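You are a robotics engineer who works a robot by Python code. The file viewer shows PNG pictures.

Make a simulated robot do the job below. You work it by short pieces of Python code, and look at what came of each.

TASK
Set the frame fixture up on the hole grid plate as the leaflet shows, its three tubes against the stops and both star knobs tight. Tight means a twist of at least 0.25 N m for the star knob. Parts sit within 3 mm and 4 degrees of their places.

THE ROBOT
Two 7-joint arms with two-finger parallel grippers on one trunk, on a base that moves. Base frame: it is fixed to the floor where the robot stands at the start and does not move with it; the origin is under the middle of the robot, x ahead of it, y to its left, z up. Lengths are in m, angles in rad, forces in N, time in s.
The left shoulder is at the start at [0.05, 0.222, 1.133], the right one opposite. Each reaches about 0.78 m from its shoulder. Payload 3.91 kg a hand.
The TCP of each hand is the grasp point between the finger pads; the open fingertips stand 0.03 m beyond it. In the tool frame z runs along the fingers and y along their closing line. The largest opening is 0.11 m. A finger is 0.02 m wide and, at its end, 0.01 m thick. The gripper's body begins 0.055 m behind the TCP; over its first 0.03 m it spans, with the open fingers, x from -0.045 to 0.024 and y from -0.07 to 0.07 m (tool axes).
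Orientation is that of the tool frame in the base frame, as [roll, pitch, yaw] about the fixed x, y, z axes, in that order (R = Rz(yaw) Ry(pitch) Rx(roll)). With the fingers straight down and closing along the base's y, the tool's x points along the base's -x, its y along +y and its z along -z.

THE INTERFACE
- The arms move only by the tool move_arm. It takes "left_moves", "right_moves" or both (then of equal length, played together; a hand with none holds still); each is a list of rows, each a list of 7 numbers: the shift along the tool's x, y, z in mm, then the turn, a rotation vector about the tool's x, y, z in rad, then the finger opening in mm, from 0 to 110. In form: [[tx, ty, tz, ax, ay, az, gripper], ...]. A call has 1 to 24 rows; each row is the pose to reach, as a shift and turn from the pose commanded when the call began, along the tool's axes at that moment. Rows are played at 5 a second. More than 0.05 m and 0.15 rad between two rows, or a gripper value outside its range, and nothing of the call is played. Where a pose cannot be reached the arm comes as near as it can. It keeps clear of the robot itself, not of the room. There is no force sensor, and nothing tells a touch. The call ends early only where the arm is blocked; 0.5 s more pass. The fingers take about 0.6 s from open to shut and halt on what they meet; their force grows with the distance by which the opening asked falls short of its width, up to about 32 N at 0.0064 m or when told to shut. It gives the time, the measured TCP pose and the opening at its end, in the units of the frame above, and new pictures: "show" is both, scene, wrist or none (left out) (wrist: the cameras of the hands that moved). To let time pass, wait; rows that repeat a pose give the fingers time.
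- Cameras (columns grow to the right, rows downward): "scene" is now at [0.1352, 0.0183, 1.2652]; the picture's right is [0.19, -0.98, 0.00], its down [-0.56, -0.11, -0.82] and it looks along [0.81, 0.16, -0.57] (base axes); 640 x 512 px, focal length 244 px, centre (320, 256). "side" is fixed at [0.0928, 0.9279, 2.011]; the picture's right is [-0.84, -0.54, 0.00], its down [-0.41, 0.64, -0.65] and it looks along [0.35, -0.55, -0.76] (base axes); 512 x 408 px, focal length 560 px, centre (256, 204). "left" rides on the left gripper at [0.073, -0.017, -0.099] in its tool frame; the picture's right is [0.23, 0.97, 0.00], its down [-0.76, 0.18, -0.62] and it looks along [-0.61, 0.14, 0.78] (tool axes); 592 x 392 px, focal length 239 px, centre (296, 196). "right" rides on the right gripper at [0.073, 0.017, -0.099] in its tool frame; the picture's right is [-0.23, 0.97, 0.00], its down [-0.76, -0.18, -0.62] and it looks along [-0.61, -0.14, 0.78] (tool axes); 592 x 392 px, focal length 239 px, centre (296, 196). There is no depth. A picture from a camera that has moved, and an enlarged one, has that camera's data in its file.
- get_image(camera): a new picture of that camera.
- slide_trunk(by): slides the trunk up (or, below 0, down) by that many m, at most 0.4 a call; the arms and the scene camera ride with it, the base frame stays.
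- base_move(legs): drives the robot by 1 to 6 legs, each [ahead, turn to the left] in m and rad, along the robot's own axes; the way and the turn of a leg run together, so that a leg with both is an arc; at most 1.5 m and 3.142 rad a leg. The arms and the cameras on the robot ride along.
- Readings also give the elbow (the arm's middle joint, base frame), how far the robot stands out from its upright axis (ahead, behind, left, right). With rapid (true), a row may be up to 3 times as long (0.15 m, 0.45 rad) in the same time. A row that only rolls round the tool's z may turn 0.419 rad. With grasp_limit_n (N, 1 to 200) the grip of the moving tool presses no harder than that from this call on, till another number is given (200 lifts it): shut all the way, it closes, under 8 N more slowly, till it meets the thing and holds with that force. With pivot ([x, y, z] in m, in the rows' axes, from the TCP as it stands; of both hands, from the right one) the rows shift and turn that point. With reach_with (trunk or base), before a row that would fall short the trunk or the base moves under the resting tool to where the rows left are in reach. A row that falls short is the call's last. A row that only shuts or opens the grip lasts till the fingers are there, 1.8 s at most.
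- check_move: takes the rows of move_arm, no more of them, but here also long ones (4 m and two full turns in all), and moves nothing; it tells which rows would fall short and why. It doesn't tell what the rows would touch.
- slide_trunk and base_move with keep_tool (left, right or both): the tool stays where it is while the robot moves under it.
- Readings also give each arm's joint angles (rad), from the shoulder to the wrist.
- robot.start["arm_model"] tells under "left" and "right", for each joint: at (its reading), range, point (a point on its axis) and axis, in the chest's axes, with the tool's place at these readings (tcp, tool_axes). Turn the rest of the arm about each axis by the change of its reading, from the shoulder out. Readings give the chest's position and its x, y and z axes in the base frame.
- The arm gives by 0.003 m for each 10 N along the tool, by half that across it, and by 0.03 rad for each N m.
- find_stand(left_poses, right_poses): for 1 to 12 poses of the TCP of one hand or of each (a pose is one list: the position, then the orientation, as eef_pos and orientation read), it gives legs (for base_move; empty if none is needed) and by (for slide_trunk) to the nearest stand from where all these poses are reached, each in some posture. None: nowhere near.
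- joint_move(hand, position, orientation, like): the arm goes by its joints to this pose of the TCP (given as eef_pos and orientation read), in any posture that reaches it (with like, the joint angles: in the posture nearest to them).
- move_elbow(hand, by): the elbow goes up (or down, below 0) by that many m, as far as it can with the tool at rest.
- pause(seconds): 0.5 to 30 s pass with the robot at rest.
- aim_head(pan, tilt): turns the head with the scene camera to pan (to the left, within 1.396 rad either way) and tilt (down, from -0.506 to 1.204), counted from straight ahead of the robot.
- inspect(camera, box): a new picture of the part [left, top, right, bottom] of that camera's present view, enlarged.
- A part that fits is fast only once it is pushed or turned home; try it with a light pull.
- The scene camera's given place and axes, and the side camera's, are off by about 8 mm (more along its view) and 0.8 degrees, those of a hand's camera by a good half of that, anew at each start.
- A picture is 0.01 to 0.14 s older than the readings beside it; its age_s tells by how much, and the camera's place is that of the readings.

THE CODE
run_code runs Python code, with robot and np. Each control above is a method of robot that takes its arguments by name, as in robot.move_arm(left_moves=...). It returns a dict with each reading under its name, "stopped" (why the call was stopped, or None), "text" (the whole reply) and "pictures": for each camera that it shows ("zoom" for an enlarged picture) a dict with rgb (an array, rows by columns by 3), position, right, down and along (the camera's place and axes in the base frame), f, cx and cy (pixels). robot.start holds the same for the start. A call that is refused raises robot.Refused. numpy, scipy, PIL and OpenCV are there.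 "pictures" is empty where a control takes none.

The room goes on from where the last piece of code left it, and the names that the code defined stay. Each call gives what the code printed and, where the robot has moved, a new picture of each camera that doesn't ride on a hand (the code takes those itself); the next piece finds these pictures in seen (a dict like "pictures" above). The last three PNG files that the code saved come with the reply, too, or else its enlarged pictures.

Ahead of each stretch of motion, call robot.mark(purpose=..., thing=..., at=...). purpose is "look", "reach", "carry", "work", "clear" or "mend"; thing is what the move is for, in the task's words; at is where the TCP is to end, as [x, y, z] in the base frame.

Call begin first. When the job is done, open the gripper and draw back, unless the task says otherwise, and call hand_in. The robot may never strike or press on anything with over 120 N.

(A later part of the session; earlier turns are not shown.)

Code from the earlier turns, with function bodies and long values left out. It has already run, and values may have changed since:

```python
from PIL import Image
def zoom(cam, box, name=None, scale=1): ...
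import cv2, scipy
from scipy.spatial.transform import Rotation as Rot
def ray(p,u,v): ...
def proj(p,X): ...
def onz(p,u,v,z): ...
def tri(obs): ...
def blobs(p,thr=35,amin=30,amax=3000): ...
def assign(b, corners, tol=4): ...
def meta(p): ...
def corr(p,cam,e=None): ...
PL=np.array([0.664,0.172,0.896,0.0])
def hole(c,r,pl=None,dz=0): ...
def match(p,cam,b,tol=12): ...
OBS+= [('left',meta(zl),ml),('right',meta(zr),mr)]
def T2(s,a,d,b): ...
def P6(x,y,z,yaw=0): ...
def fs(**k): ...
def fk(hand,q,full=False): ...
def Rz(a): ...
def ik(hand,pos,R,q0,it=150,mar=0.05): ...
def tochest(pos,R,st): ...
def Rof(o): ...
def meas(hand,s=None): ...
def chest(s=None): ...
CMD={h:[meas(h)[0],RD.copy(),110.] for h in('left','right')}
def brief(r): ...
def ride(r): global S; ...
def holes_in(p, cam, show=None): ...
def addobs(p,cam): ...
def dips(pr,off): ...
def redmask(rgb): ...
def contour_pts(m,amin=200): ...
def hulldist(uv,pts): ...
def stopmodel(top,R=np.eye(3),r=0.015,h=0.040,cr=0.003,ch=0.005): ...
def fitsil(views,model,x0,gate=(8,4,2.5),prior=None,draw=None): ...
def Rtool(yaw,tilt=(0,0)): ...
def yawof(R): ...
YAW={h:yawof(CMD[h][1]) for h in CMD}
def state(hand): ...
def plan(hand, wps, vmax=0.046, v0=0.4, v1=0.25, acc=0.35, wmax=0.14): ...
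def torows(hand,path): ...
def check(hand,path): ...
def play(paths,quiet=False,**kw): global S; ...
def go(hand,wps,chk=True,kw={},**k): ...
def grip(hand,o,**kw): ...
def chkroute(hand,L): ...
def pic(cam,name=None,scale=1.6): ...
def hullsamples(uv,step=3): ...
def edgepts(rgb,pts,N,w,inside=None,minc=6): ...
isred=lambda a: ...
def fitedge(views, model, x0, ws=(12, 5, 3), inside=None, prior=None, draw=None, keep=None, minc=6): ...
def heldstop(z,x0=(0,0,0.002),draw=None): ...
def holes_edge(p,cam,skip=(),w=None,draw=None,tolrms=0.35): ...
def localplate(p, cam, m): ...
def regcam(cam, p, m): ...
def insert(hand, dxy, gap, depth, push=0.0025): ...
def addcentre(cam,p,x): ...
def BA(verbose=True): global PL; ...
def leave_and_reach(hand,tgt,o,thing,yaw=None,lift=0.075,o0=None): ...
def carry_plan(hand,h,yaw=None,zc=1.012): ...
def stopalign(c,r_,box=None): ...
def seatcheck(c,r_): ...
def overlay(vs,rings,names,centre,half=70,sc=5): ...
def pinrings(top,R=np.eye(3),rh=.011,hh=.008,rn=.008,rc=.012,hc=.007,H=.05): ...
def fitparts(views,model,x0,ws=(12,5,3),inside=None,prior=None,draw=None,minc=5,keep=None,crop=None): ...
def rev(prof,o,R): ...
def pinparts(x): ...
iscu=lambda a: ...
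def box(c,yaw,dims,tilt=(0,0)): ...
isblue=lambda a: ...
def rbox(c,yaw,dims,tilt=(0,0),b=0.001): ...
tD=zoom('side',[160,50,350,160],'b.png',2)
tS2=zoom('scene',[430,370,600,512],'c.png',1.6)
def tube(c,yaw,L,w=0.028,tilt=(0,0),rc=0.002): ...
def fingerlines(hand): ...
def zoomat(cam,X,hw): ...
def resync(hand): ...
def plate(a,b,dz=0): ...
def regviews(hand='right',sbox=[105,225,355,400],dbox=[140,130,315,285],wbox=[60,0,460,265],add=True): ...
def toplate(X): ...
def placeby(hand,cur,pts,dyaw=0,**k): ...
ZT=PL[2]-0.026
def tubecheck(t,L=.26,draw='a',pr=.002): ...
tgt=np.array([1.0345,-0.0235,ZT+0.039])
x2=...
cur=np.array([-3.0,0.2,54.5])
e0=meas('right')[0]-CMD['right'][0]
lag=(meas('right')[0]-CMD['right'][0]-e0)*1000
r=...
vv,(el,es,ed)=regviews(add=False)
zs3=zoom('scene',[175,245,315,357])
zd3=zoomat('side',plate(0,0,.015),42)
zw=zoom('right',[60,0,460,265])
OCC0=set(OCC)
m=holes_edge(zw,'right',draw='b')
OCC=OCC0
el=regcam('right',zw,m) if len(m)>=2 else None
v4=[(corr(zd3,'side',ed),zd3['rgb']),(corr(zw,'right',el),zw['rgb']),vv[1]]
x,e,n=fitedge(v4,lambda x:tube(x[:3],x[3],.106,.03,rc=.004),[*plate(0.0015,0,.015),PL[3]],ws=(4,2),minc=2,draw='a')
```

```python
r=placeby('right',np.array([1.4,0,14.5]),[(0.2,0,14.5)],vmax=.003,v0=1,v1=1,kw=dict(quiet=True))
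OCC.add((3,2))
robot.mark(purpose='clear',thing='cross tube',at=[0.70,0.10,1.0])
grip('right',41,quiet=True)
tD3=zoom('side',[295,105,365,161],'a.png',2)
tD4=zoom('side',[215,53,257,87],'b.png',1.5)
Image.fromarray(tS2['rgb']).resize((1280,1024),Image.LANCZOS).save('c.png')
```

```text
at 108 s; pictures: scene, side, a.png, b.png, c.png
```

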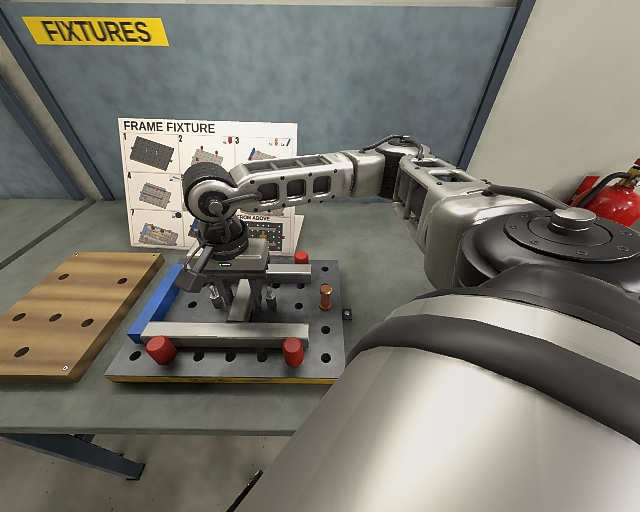

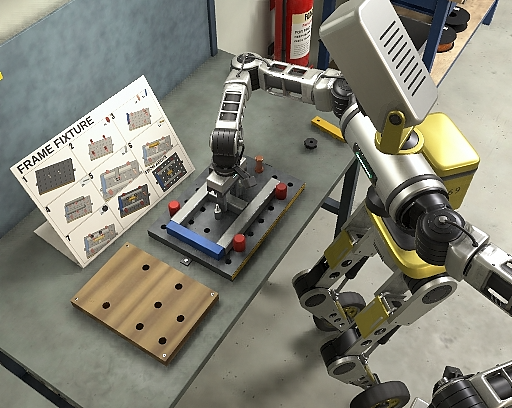

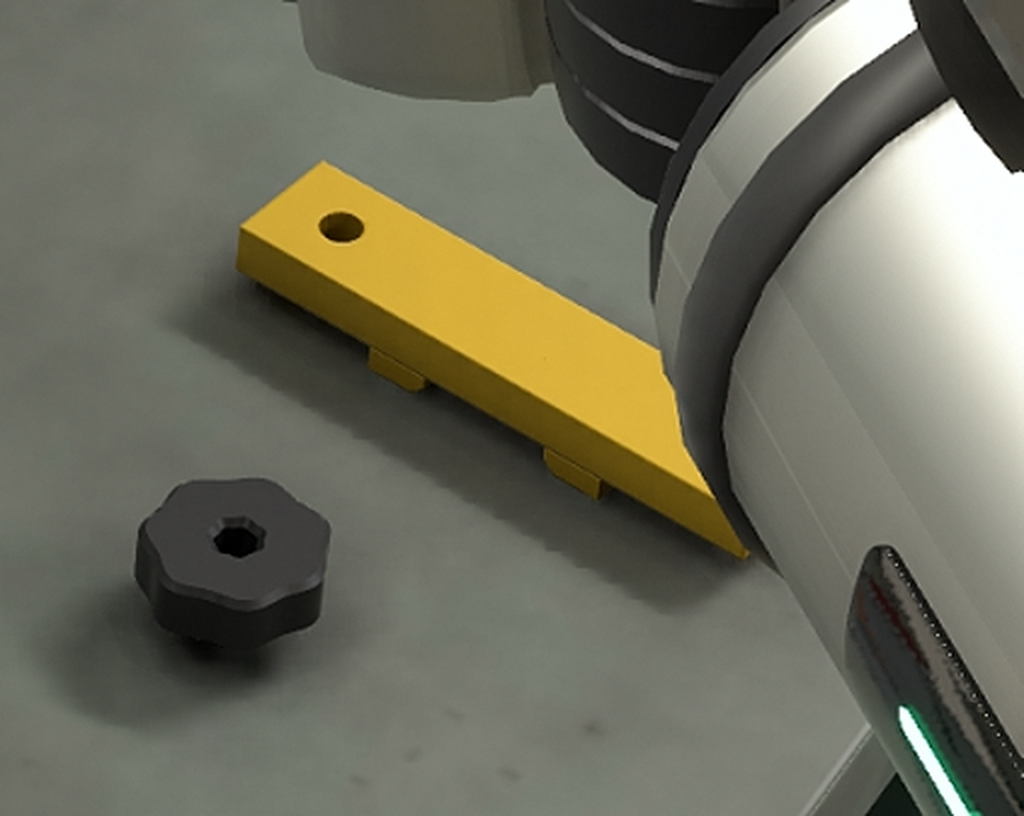

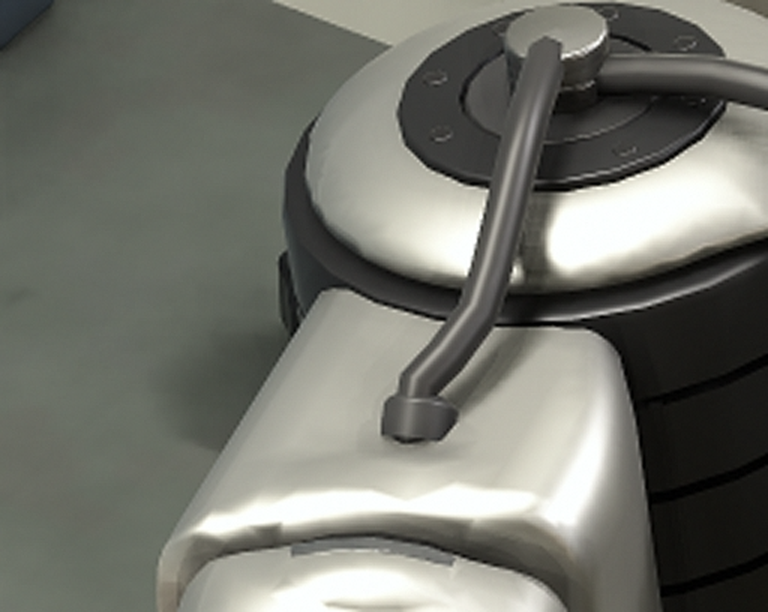

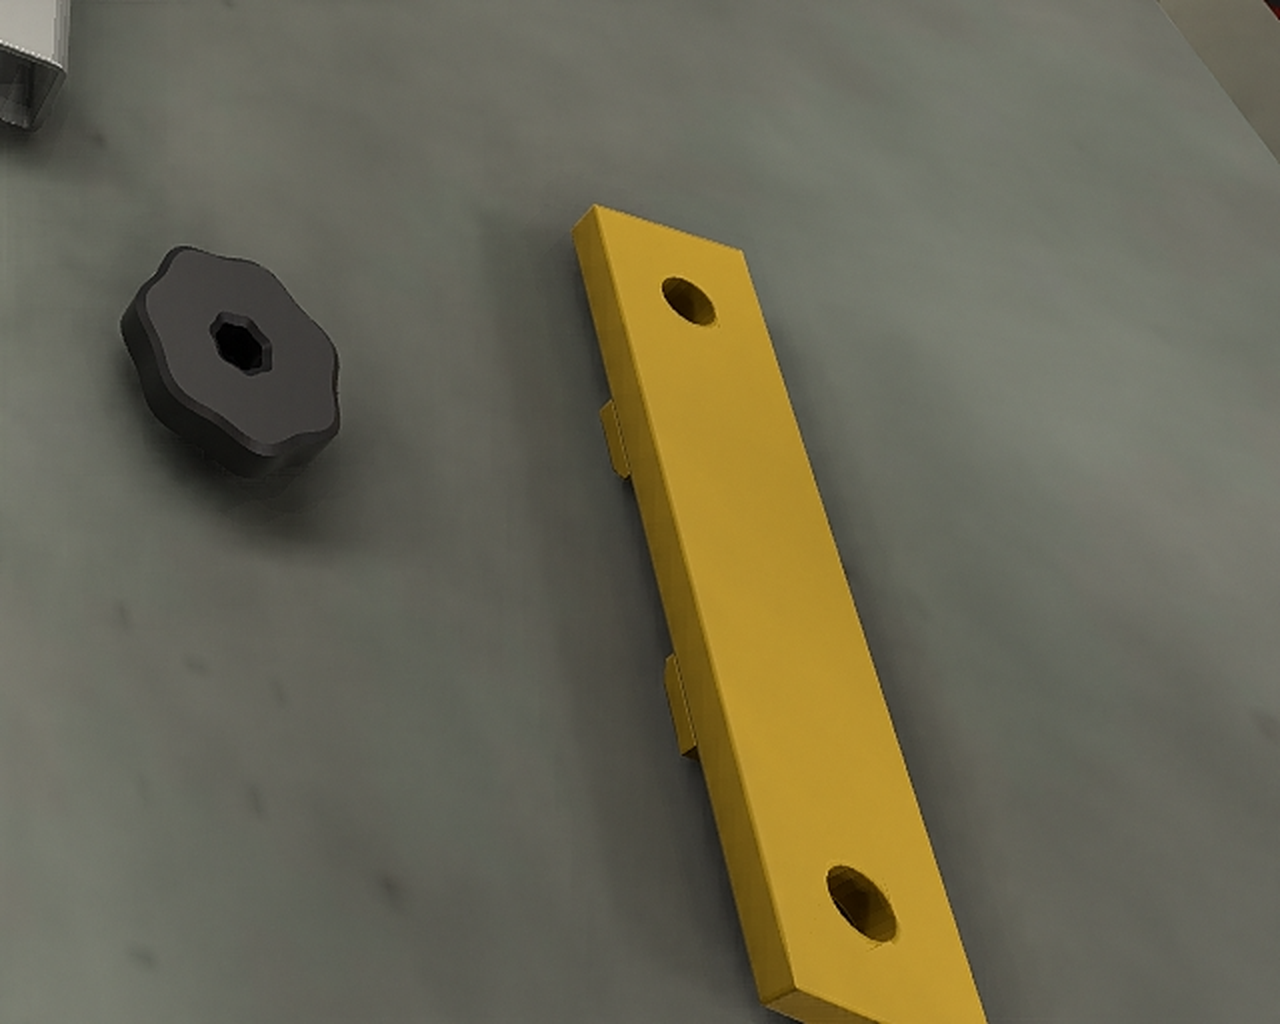

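```python
qs,qd=corr(tS2,'scene'),corr(tD3,'side')
def T3(a,b):
    X,res=tri([(qs,a[0]/2,a[1]/2),(qd,b[0]/2,b[1]/2)]);return X,round(res[0]*1000,1)
for k,a,b in [('FL',(597,205),(241,229)),('FR',(743,251),(324,162)),('FLb',(573,232),(238,269)),('H1',(688,301),(341,227)),('NLb',(762,1001),(746,558)),('lug1 outer b',(600,412),(368,366)),('lug1 outer t',(611,401),(369,346)),('lug2 outer b',(681,752),(598,500)),('knob',(241,343),(236,536))]:
    print(k,*T3(a,b))
isyel=lambda a:(a[...,0]>1.6*a[...,2])&(a[...,1]>1.3*a[...,2])&(a[...,0]>35)
def strapparts(c,yaw,L=.13,Wd=.028,T=.01,tilt=(0,0),lh=.006):
    # c: centre of the top face
    R=Rot.from_rotvec([*tilt,0]).as_matrix()@Rz(yaw)
    P=[box([0,0,-T/2],0,[L,Wd,T])]+[box([s*.0225,0,-T-lh/2],0,[.013,Wd,lh]) for s in(-1,1)]
    return [p@R.T+c for p in P]
x,e,n=fitparts([(qs,tS2['rgb']),(qd,tD3['rgb']),(corr(tD,'side'),tD['rgb'])],lambda x:strapparts(x[:3],x[3],x[4],x[5],x[6],lh=x[7]),[.581,-.2565,.869,-.17,.13,.028,.01,.006],inside=isyel,draw='ab');print(x,e,n);STP=x
def knobpts(c,ph,Ro=.020,T=.012,tilt=(0,0)):
    a=ph+np.arange(8)*np.pi/4;P=[]
    for da,f in((0,1),(.09,.985),(-.09,.985)):
        for r_,h in((Ro-.001,0),(Ro,.001),(Ro,T-.001),(Ro-.001,T)):P.append(np.stack([f*r_*np.cos(a+da),f*r_*np.sin(a+da),np.full(8,-h)],1))
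    return np.concatenate(P)@Rot.from_rotvec([*tilt,0]).as_matrix().T+c
isdark=lambda a:a.mean(-1)<78
best=None
for ph in np.arange(4)*np.pi/16:
    res=fitedge([(qs,tS2['rgb']),(qd,tD3['rgb'])],lambda x:knobpts(x[:3],x[3],x[4],x[5]),[.6008,-.166,.874,ph,.02,.012],ws=(6,3,2),minc=4);print(res)
    if best is None or res[1]<best[1]:best=res
K1=best[0]
```

```text
FL [ 0.6488 -0.2557  0.8665] 0.2
FR [ 0.6434 -0.282   0.8682] 0.1
FLb [ 0.6478 -0.2545  0.8564] 0.1
H1 [ 0.63   -0.265   0.8687] 0.2
NLb [ 0.5179 -0.232   0.8578] 0.4
lug1 outer b [ 0.6124 -0.2479  0.8512] 0.3
lug1 outer t [ 0.6126 -0.2479  0.8566] 0.5
lug2 outer b [ 0.5538 -0.2381  0.8509] 0.2
knob [ 0.6009 -0.1664  0.8736] 0.2
[ 0.5807 -0.2568  0.8688 -0.167   0.1315  0.0278  0.0119  0.0059] 0.09 [(0, 0, 402), (0, 1, 29), (0, 2, 24), (1, 0, 247), (1, 1, 23), (1, 2, 22), (2, 0, 104), (2, 1, 8), (2, 2, 8)]
(array([ 0.6016, -0.1667,  0.8719,  0.028 ,  0.0203,  0.0124]), 1.01, [89, 87])
(array([ 0.6008, -0.1661,  0.8724,  0.1589,  0.0203,  0.0125]), 0.74, [93, 83])
(array([ 0.6006, -0.1673,  0.8722,  0.397 ,  0.0202,  0.0128]), 0.8, [94, 83])
(array([ 0.601 , -0.1678,  0.8712,  0.3817,  0.0202,  0.0123]), 0.86, [97, 82])
at 108 s; pictures: a.png, b.png
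```

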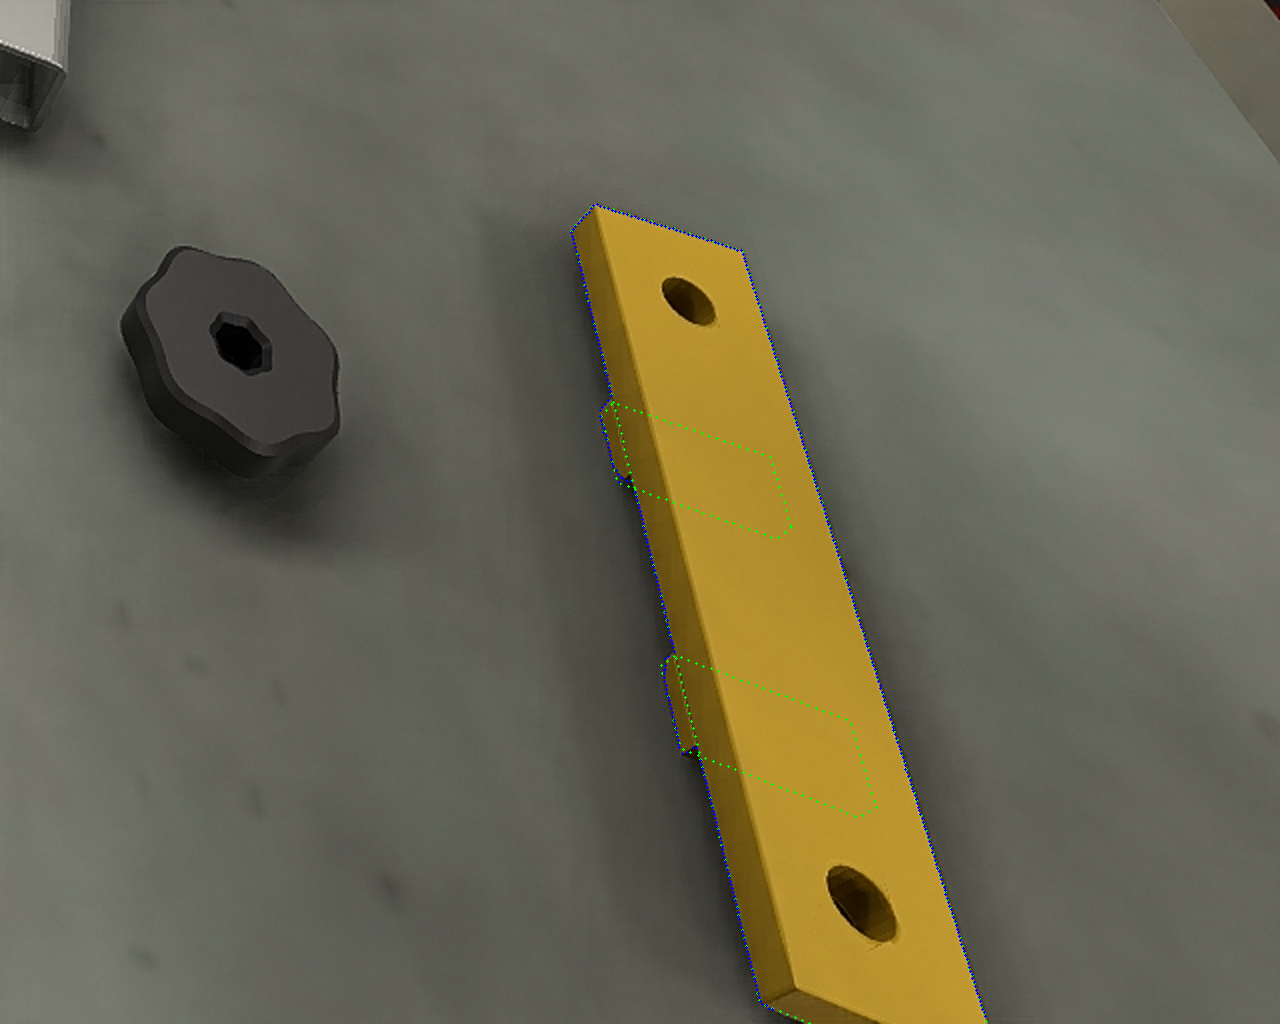

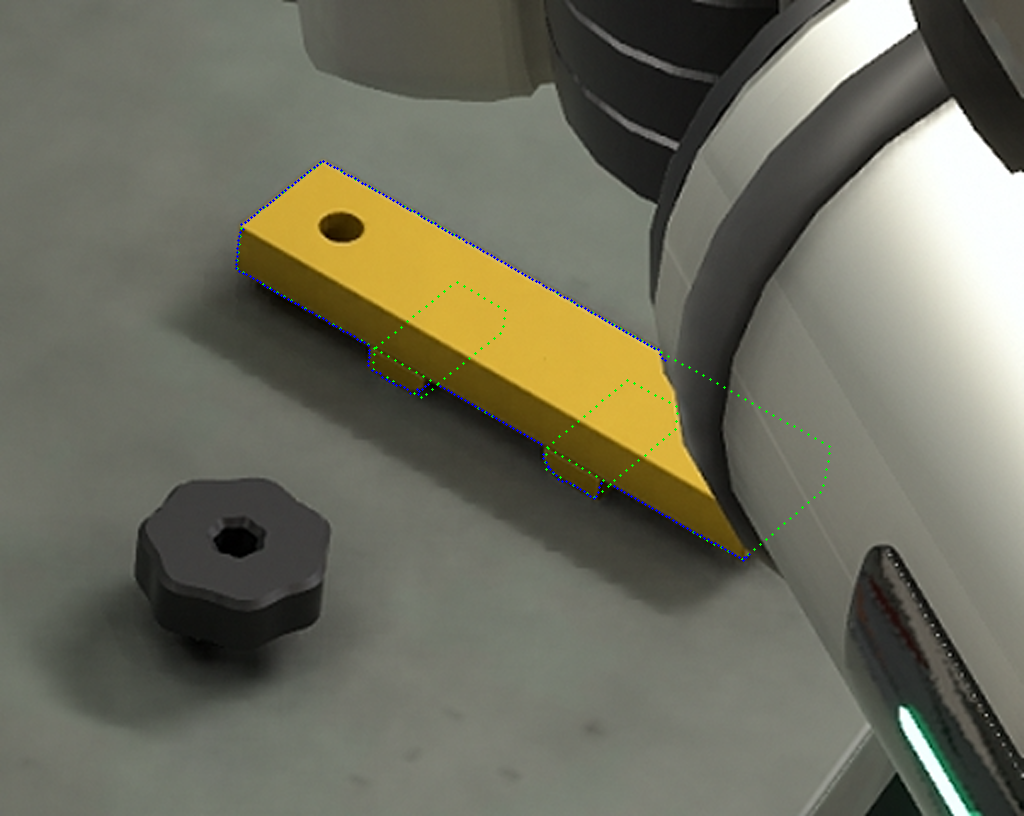

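```python
p0=CMD['right'][0].copy()
robot.mark(purpose='reach',thing='clamp strap',at=[0.5807,-0.2568,0.89])
r=go('right',[dict(p=p0+[0,0,.072],r=.035),dict(p=[0.678,0.021,0.99],yaw=0.593,o=50)])
zs3=zoom('scene',[115,235,355,427],'a.png',1.6);es=regcam('scene',zs3,holes_edge(zs3,'scene'));zd2=zoom('side',[140,140,315,285],'b.png',2);ed=regcam('side',zd2,holes_edge(zd2,'side'))
vv=[(corr(zs3,'scene',es),zs3['rgb']),(corr(zd2,'side',ed),zd2['rgb'])]
xx,e,n=fitedge(vv,lambda x:tube([x[0],x[1],PL[2]+.015],x[2],.106,.03,rc=.004),[*plate(0,0)[:2],PL[3]],ws=(3,2),minc=3);print(e,n,'cross mm',(toplate([*xx[:2],0])*1000).round(1)[:2],'yaw err',xx[2]-PL[3])
if abs(toplate([*xx[:2],0])[1])<0.0015:
    r=robot.base_move(legs=[[0,-0.76]]);ride(r)
    for h in CMD: YAW[h]+=-0.76;YAW[h]=state(h)[3]
    r=robot.aim_head(pan=0.0,tilt=0.85);S=r;brief(r);print(state('right'))
    pic('right','c.png');
```

```text
8 rows: every row is in reach
t 110.2 stopped None
left [0.0052 0.5238 1.0198] yaw 89.47 open 0.0459 meas-cmd [-0.1 -0.4 -0.2] [-0.1 -2.6 -1.9] q [1.389, 2.023, -1.213, 1.885, -1.433, 1.728, -2.557]
right [0.6774 0.0212 0.9898] yaw 34.35 open 0.0499 meas-cmd [-0.6  0.2 -0.2] [ 0.1 -1.2  6.6] q [1.461, 1.463, -1.251, 2.445, -1.417, 1.714, -1.887]
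chest [0.2796, -0.0, 1.1343] [0.2796, -0.0012, 0.863]
scene 9 holes, camera fix [ 0.3  0.4 -0.1  0.1  0.2 -0. ] rms 0.02
side 10 holes, camera fix [-0.1  0.2  0.5 -0.   0.1  0.1] rms 0.04
0.51 [105, 89] cross mm [ 0.2 -0.5] yaw err 0.013468672398218515
t 114.3 stopped None
left [0.4405 0.5705 1.0198] yaw 46.16 open 0.0459 meas-cmd [ 0.3  1.  -0.2] [ 0.4 -1.  -1. ] q [1.388, 2.023, -1.213, 1.885, -1.433, 1.726, -2.557]
right [ 0.5822 -0.2582  0.9888] yaw -9.6 open 0.0499 meas-cmd [-1.4  0.  -1.2] [ 0.3 -1.  -3.7] q [1.459, 1.461, -1.25, 2.443, -1.417, 1.714, -1.876]
chest [0.2796, -0.0, 1.1343] [0.2769, -0.0022, 0.109]
[ 0.5836 -0.2582  0.99   -0.1639 -0.0001 -0.     50.    ]
at 114 s; pictures: scene, side, a.png, b.png, c.png
```

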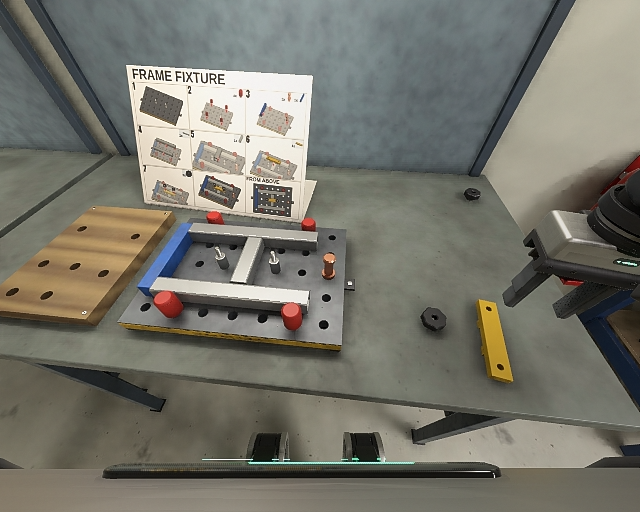

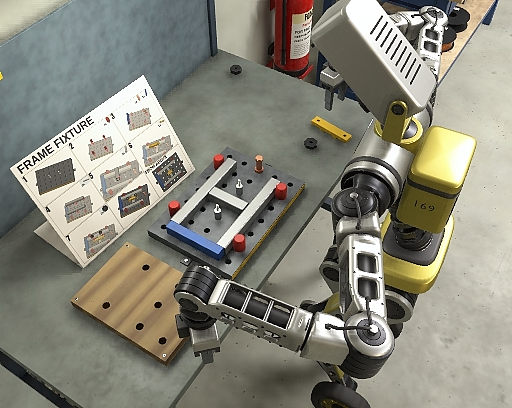

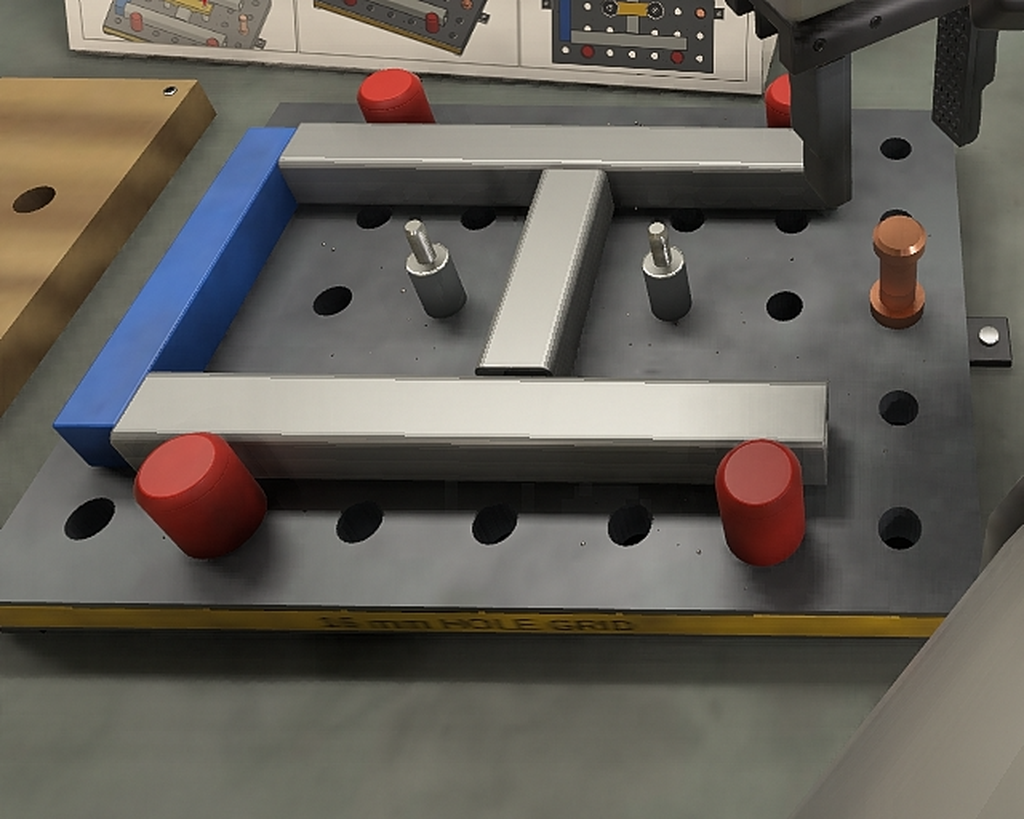

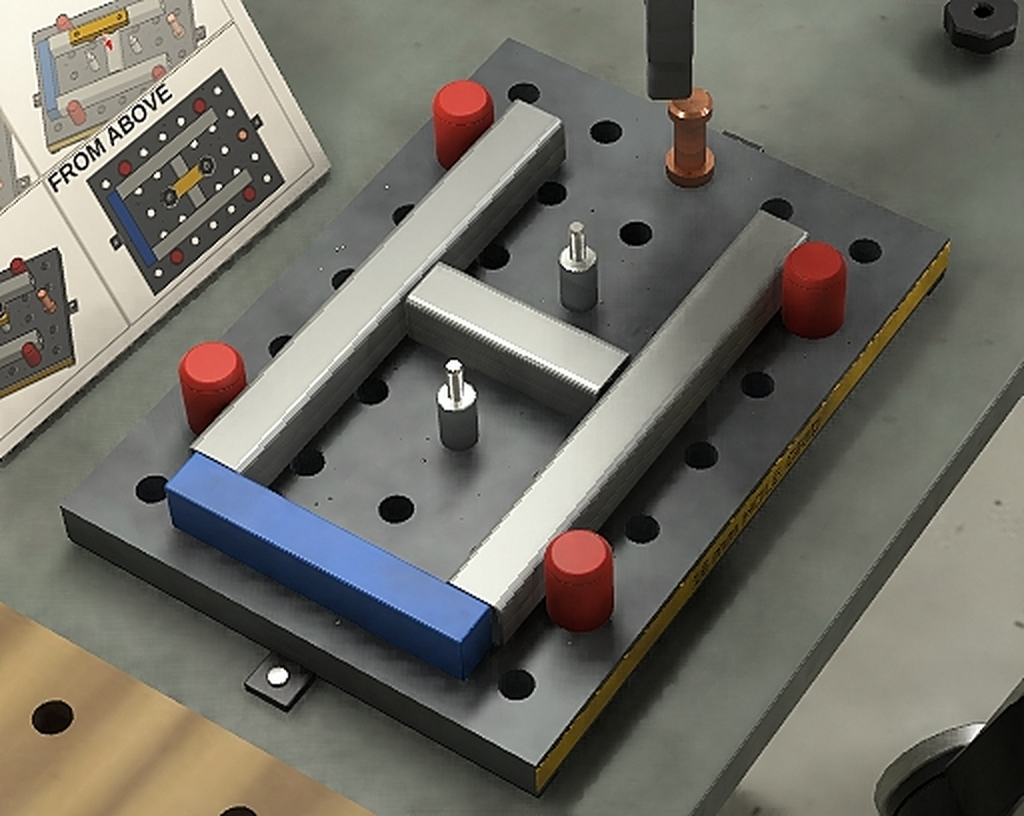

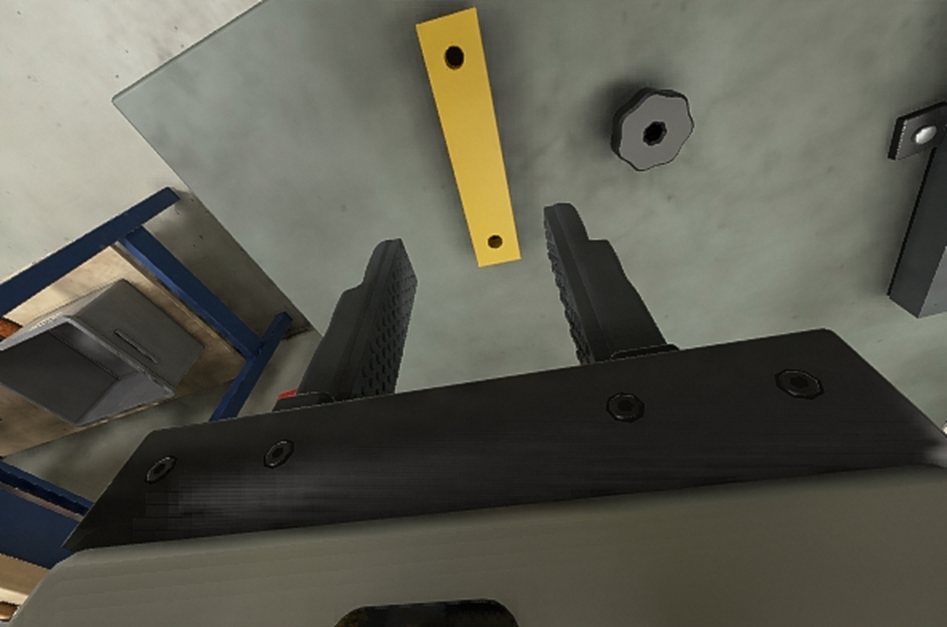

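```python
zs2=zoom('scene',[110,200,370,360]);ms=holes_edge(zs2,'scene');es=regcam('scene',zs2,ms);OBS.append(('scene',meta(zs2),ms));BA()
zk=zoom('right',[350,40,470,120]);zks=zoom('scene',[400,292,466,345]);zkd=zoom('side',[290,128,332,161])
KV=[(corr(zk,'right'),zk['rgb']),(corr(zks,'scene'),zks['rgb']),(corr(zkd,'side'),zkd['rgb'])]
def knobpts(c,ph,Ro=.020,T=.012,tilt=(0,0),N=7):
    a=ph+np.arange(N)*2*np.pi/N;P=[]
    for da,f in((0,1),(.07,.992),(-.07,.992),(.14,.97),(-.14,.97)):
        for r_,h in((Ro-.001,0),(Ro,.001),(Ro,T-.001),(Ro-.001,T)):P.append(np.stack([f*r_*np.cos(a+da),f*r_*np.sin(a+da),np.full(N,-h)],1))
    return np.concatenate(P)@Rot.from_rotvec([*tilt,0]).as_matrix().T+c
# knob top face seen from above, rectified
def rectify(q,rgb,c,half=0.028,px=560):
    g=np.linspace(half,-half,px);X=np.stack([c[0]+g[:,None]+0*g[None],c[1]+0*g[:,None]+g[None],np.full((px,px),c[2])],-1)
    uv=proj(q,X.reshape(-1,3)).reshape(px,px,2)-0.5
    return cv2.remap(rgb,uv[...,0].astype(np.float32),uv[...,1].astype(np.float32),cv2.INTER_CUBIC)
im=np.concatenate([rectify(q,rgb,[.6009,-.1664,.8736],px=420) for q,rgb in KV],1);Image.fromarray(np.clip(im*1.5,0,255).astype(np.uint8)).save('b.png')
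def strapcheck(x0,draw='a',box_=[100,0,480,250]):
    zc2=zoom('right',box_);p,R=meas('right')
    x,e,n=fitparts([(corr(zc2,'right'),zc2['rgb'])],lambda x:strapparts([x[0],x[1],STP[2]],x[2],.132,.028,.012)[:1],x0,inside=isyel,draw=draw,ws=(12,5,2));print(x,e,n,'in tool',(R.T@(np.r_[x[:2],STP[2]]-p)*1000).round(1),'yaw',yawof(R));return x,e,n
x,e,n=strapcheck([*STP[:2],STP[3]],draw=None)
tgt=np.array([0.5812,-0.2562,0.889])
if e<0.8 and np.linalg.norm(x[:2]-STP[:2])<0.005:
    r=go('right',[dict(p=tgt+[0,0,.045],yaw=-0.165,r=.02),dict(p=tgt+[0,0,.022],o=48)])
    x,e,n=strapcheck([*STP[:2],STP[3]])
```

```text
scene 9 holes, camera fix [0.1 0.5 0.2 0.1 0.2 0.1] rms 0.03
PL [0.6651 0.167  0.8776 0.0039] sd [0.0004 0.0003 0.0017 0.0009]
scene [ 4.4 10.9 -9.9 -0.6  7.4 -4.2] [0.5 1.4 1.1 0.6 0.9 0.7]
side [ 0.6  2.6 -4.2 -6.3  2.1  3.2] [1.9 1.9 1.6 1.5 1.5 1.3]
left [ 1.3  2.5  1.   8.2 -1.8 -1.2] [0.3 1.1 1.4 0.9 0.8 0.9]
right [-0.7  3.7  5.7 -2.  -3.9 -2.7] [0.5 1.2 1.4 1.3 1.  1. ]
per-picture slack [0.614  0.6145 1.1602 1.9602 0.7461 1.2503]
[ 0.5817 -0.2562 -0.1657] 0.14 [(0, 0, 299)] in tool [  0.9   1.8 120. ] yaw -0.16759265358979303
4 rows: every row is in reach
t 115.5 stopped None
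left [0.4404 0.5705 1.0198] yaw 46.16 open 0.0459 meas-cmd [ 0.2  1.  -0.2] [ 0.4 -1.  -1. ] q [1.388, 2.025, -1.213, 1.885, -1.433, 1.726, -2.557]
right [ 0.5817 -0.2572  0.9098] yaw -9.6 open 0.0482 meas-cmd [ 0.5 -1.  -1.2] [-1.3  1.3 -2.6] q [1.251, 1.464, -1.395, 2.456, -1.7, 1.51, -1.874]
chest [0.2796, -0.0, 1.1343] [0.2769, -0.0022, 0.109]
[ 0.5821 -0.2564 -0.1656] 0.33 [(0, 0, 395)] in tool [-0.3  0.9 41. ] yaw -0.16759265358979303
at 116 s; pictures: scene, side, b.png, a.png
```

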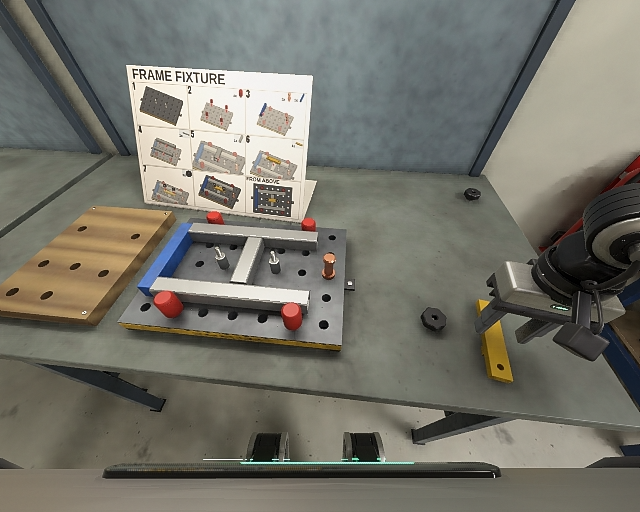

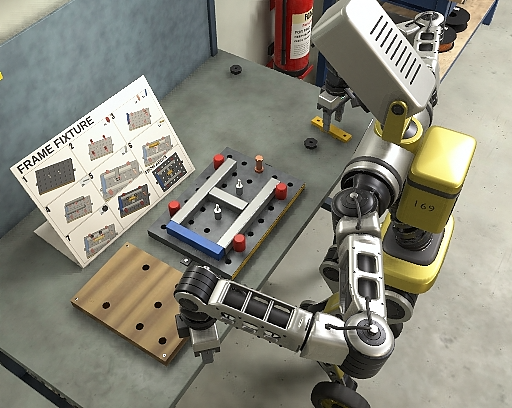

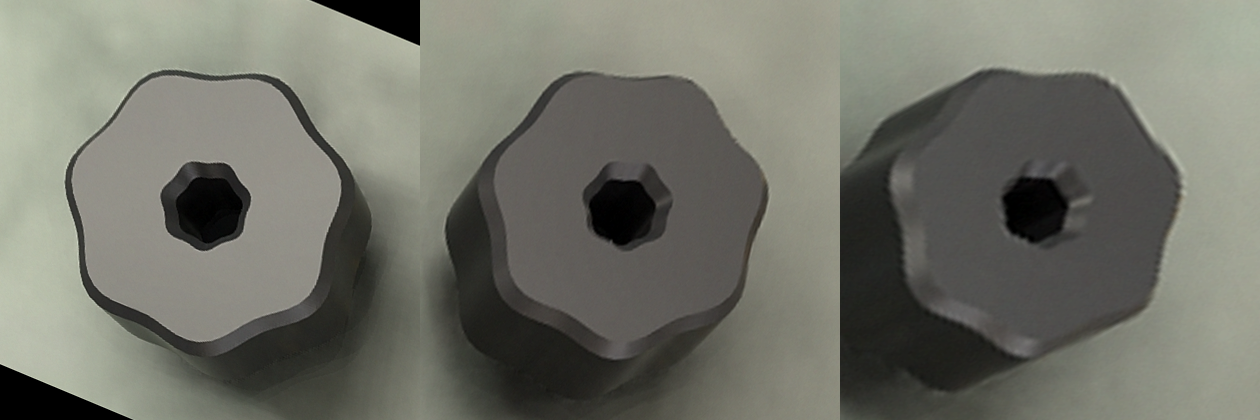

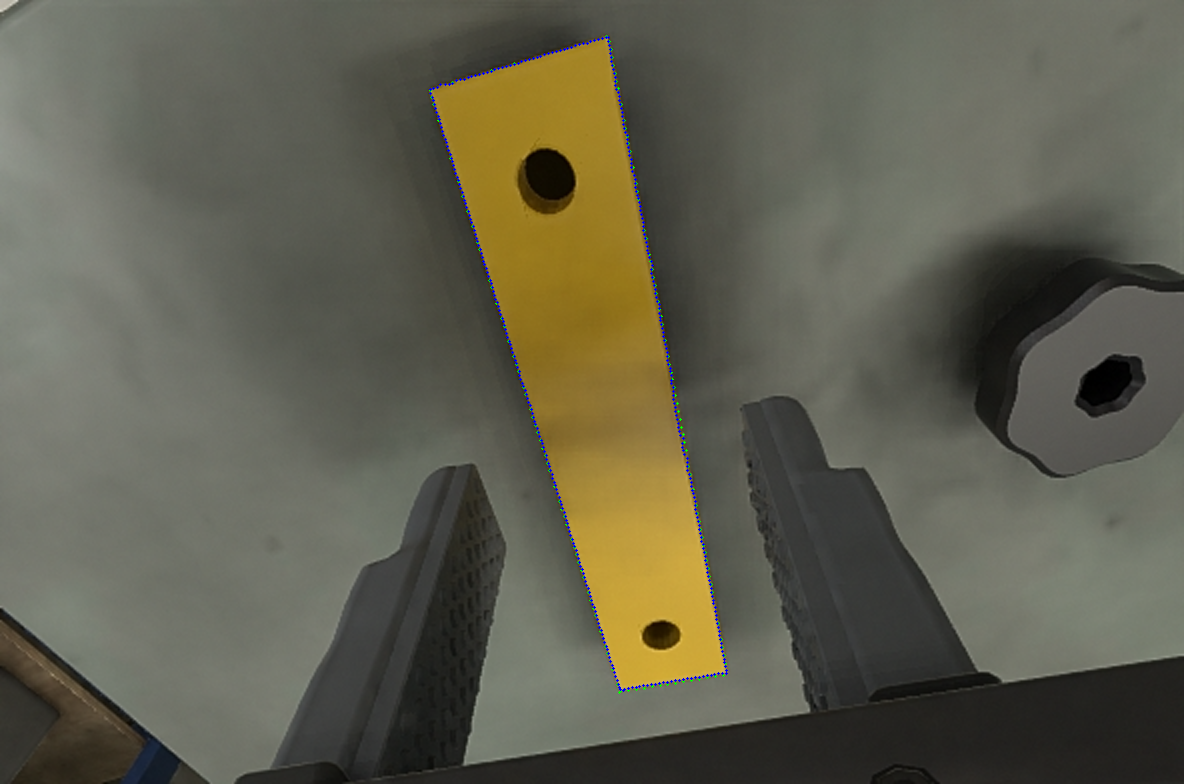

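```python
r=go('right',[dict(p=tgt+[0.0003,0.0005,0.0008],o=42)],vmax=.015,chk=False,kw=dict(quiet=True))
x,e,n=strapcheck([*x[:2],STP[3]],draw=None)
if not r['stopped'] and e<0.9:
    r=grip('right',0,quiet=True);print(r['right_opening'],r['right_eef_pos'])
    if 0.023<r['right_opening']<0.030:
        p0=CMD['right'][0].copy();h=plate(0,0.0,0.092)
        robot.mark(purpose='carry',thing='clamp strap',at=[float(v) for v in plate(0,0,0.0625)])
        r=go('right',[dict(p=p0+[0.003,0,.10],r=.05),dict(p=[0.645,-0.06,0.995],yaw=-0.8,r=.1),dict(p=[h[0],h[1],.995],yaw=-np.pi/2+PL[3],r=.022),dict(p=h)],v0=0.25)
        zw=zoom('right',[100,0,480,250],'a.png',1.6);zd3=zoomat('side',h-[0,0,.03],50);Image.fromarray(zd3['rgb']).resize((1024,816),Image.LANCZOS).save('b.png')
        zs3=zoomat('scene',h-[0,0,.04],70);Image.fromarray(zs3['rgb']).resize((1024,819),Image.LANCZOS).save('c.png')
```

```text
[ 0.583  -0.2562 -0.1666] 0.36 [(0, 0, 397)] in tool [-2.5 -1.1 21. ] yaw -0.16759265358979303
0.0273 [0.5807, -0.2547, 0.8897]
15 rows: every row is in reach
t 121.3 stopped None
left [0.4406 0.5706 1.0197] yaw 46.16 open 0.0459 meas-cmd [ 0.4  1.1 -0.3] [ 0.4 -1.  -1. ] q [1.386, 2.025, -1.21, 1.885, -1.431, 1.728, -2.557]
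right [0.6651 0.1665 0.9694] yaw -89.87 open 0.0273 meas-cmd [-0.  -0.5 -0.2] [-0.9  1.6 -1.7] q [1.569, -0.157, -1.48, 1.274, -1.599, 1.656, -0.037]
chest [0.2798, 0.0001, 1.1338] [0.2769, -0.0022, 0.109]
at 121 s; pictures: scene, side, a.png, b.png, c.png
```

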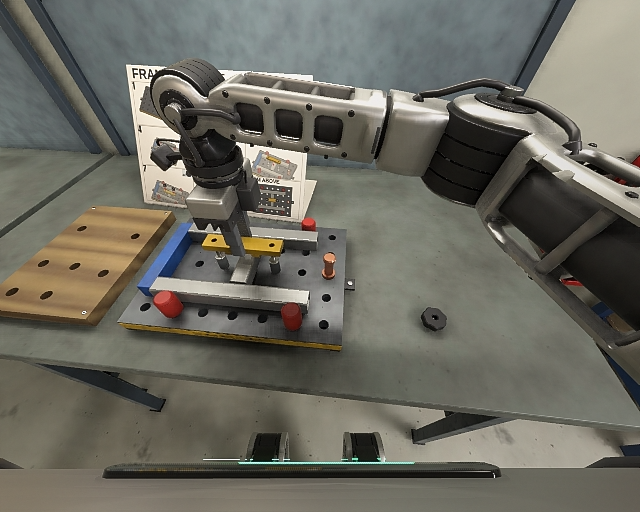

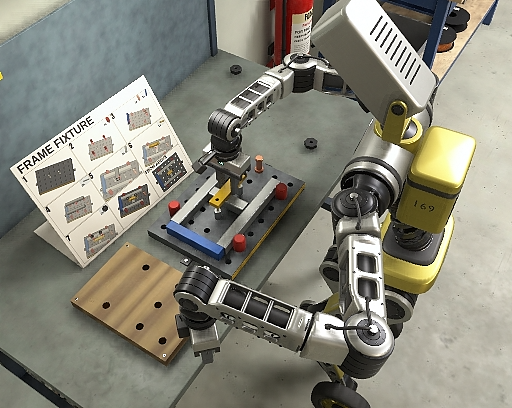

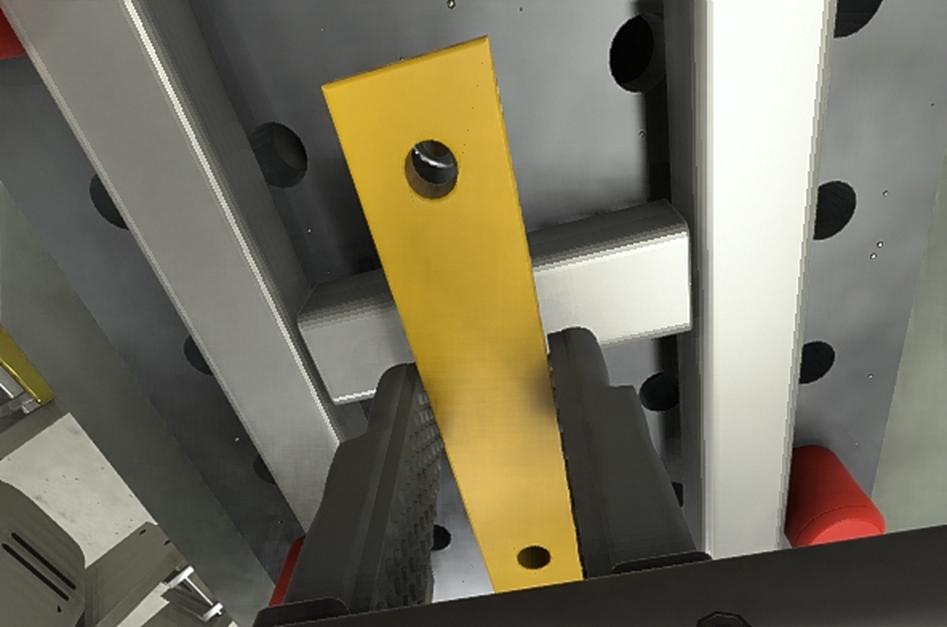

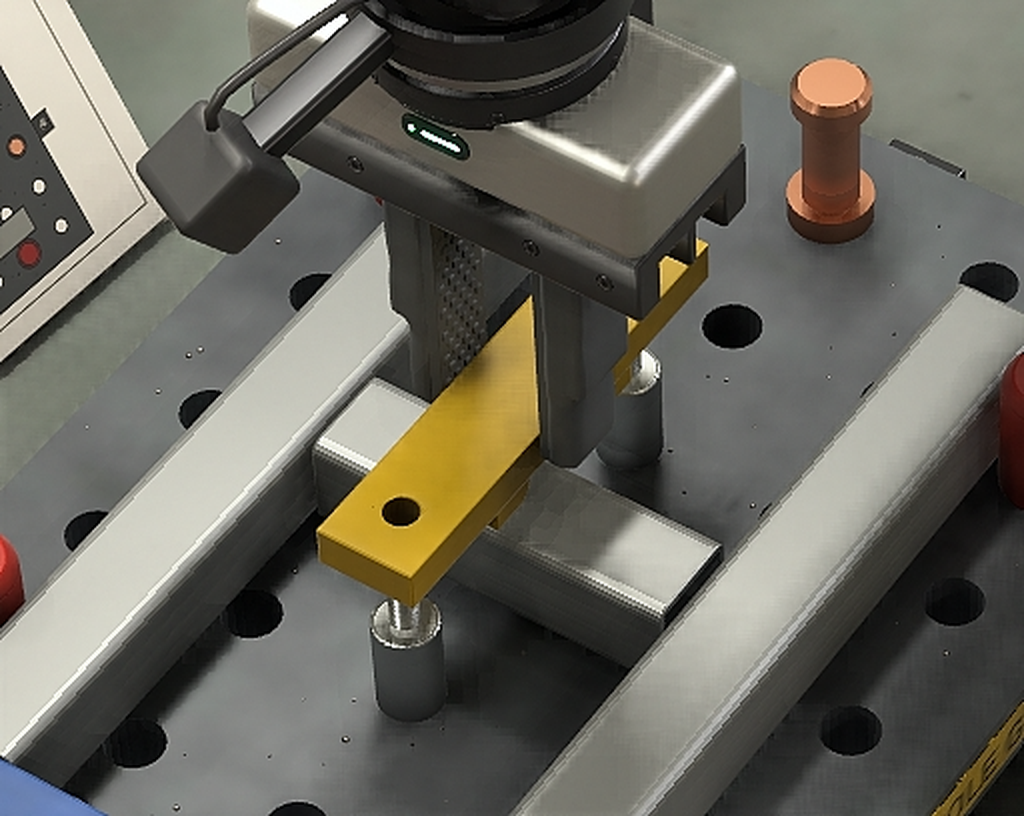

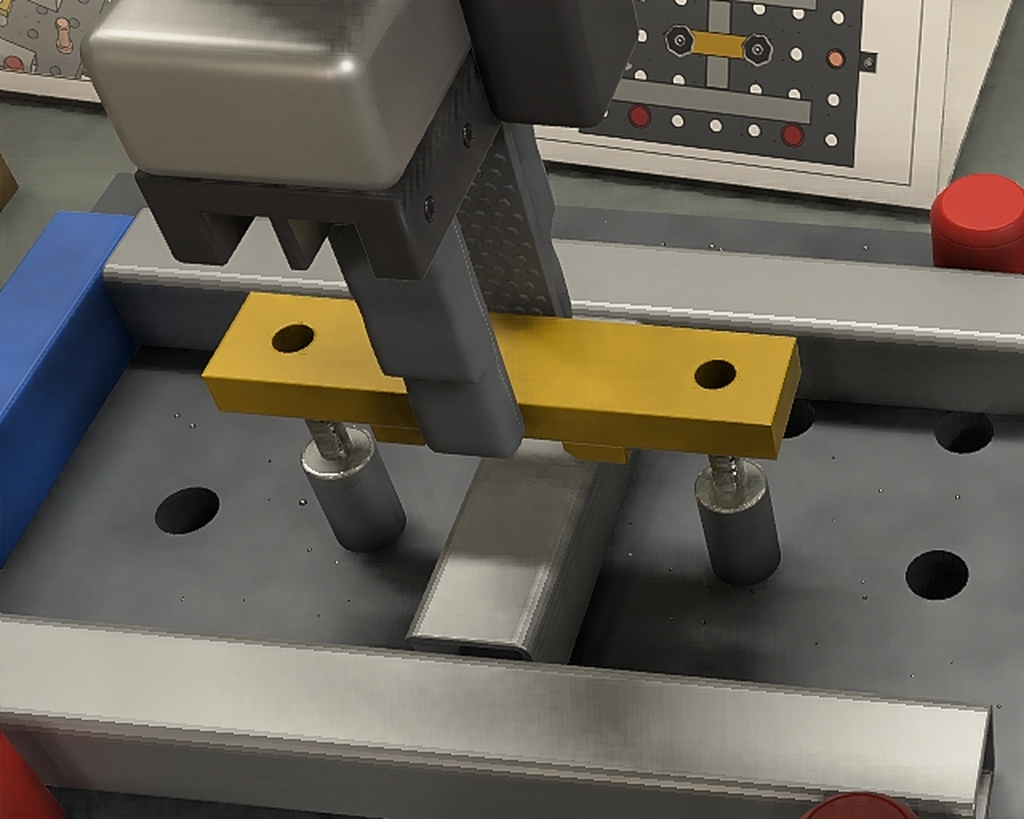

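```python
def regfixed(sbox=[110,200,370,360]):
    zs2=zoom('scene',sbox);ms=holes_edge(zs2,'scene');es=regcam('scene',zs2,ms)
    zd2=zoom('side',[140,140,315,285]);md=holes_edge(zd2,'side');ed=regcam('side',zd2,md);return es,ed
es,ed=regfixed()
v2_=[(corr(zs3,'scene',es),zs3['rgb']),(corr(zd3,'side',ed),zd3['rgb'])]
p,R=meas('right')
x,e,n=fitparts(v2_,lambda x:strapparts(x[:3],x[3],.1318,.028,.012,x[4:6]),[*(p-[0,.002,.021]),-np.pi/2,0,0],inside=isyel,draw='ab',ws=(10,4,2));print(x,e,n,'plate mm',(toplate(x[:3])*1000).round(2),'yaw err',x[3]+np.pi/2-PL[3])
Rb=Rot.from_rotvec([x[4],x[5],0]).as_matrix()@Rz(x[3])
for s_ in(-1,1):print('hole bottom',(toplate(x[:3]+Rb@[s_*.05,0,-.012])*1000).round(2))
# hole centres straight from the pictures
for (q,rgb),L in zip(v2_,([(293/1.6,338/1.6),(715/1.6,374/1.6)],[(401/2,511/2)])):
    for u,v in L:print((toplate(onz(q,u,v,x[2]))*1000).round(2))
XS=x
```

```text
scene 9 holes, camera fix [-0.1  0.2  0.1 -0.   0.4 -0.1] rms 0.03
side 9 holes, camera fix [ 0.  -0.1  0.9 -0.2 -0.   0.2] rms 0.24
[ 0.665   0.1653  0.947  -1.5663  0.0083  0.0058] 0.13 [(0, 0, 318), (0, 1, 20), (0, 2, 27), (1, 0, 189), (1, 1, 17), (1, 2, 8)] plate mm [-0.12 -1.78 69.48] yaw err 0.0005654687996328022
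hole bottom [-0.22 48.32 57.9 ]
hole bottom [ -0.17 -51.68  57.06]
[ 0.37 48.6  69.48]
[ -0.34 -51.74  69.48]
[ 0.23 47.91 69.48]
at 121 s; pictures: a.png, b.png
```

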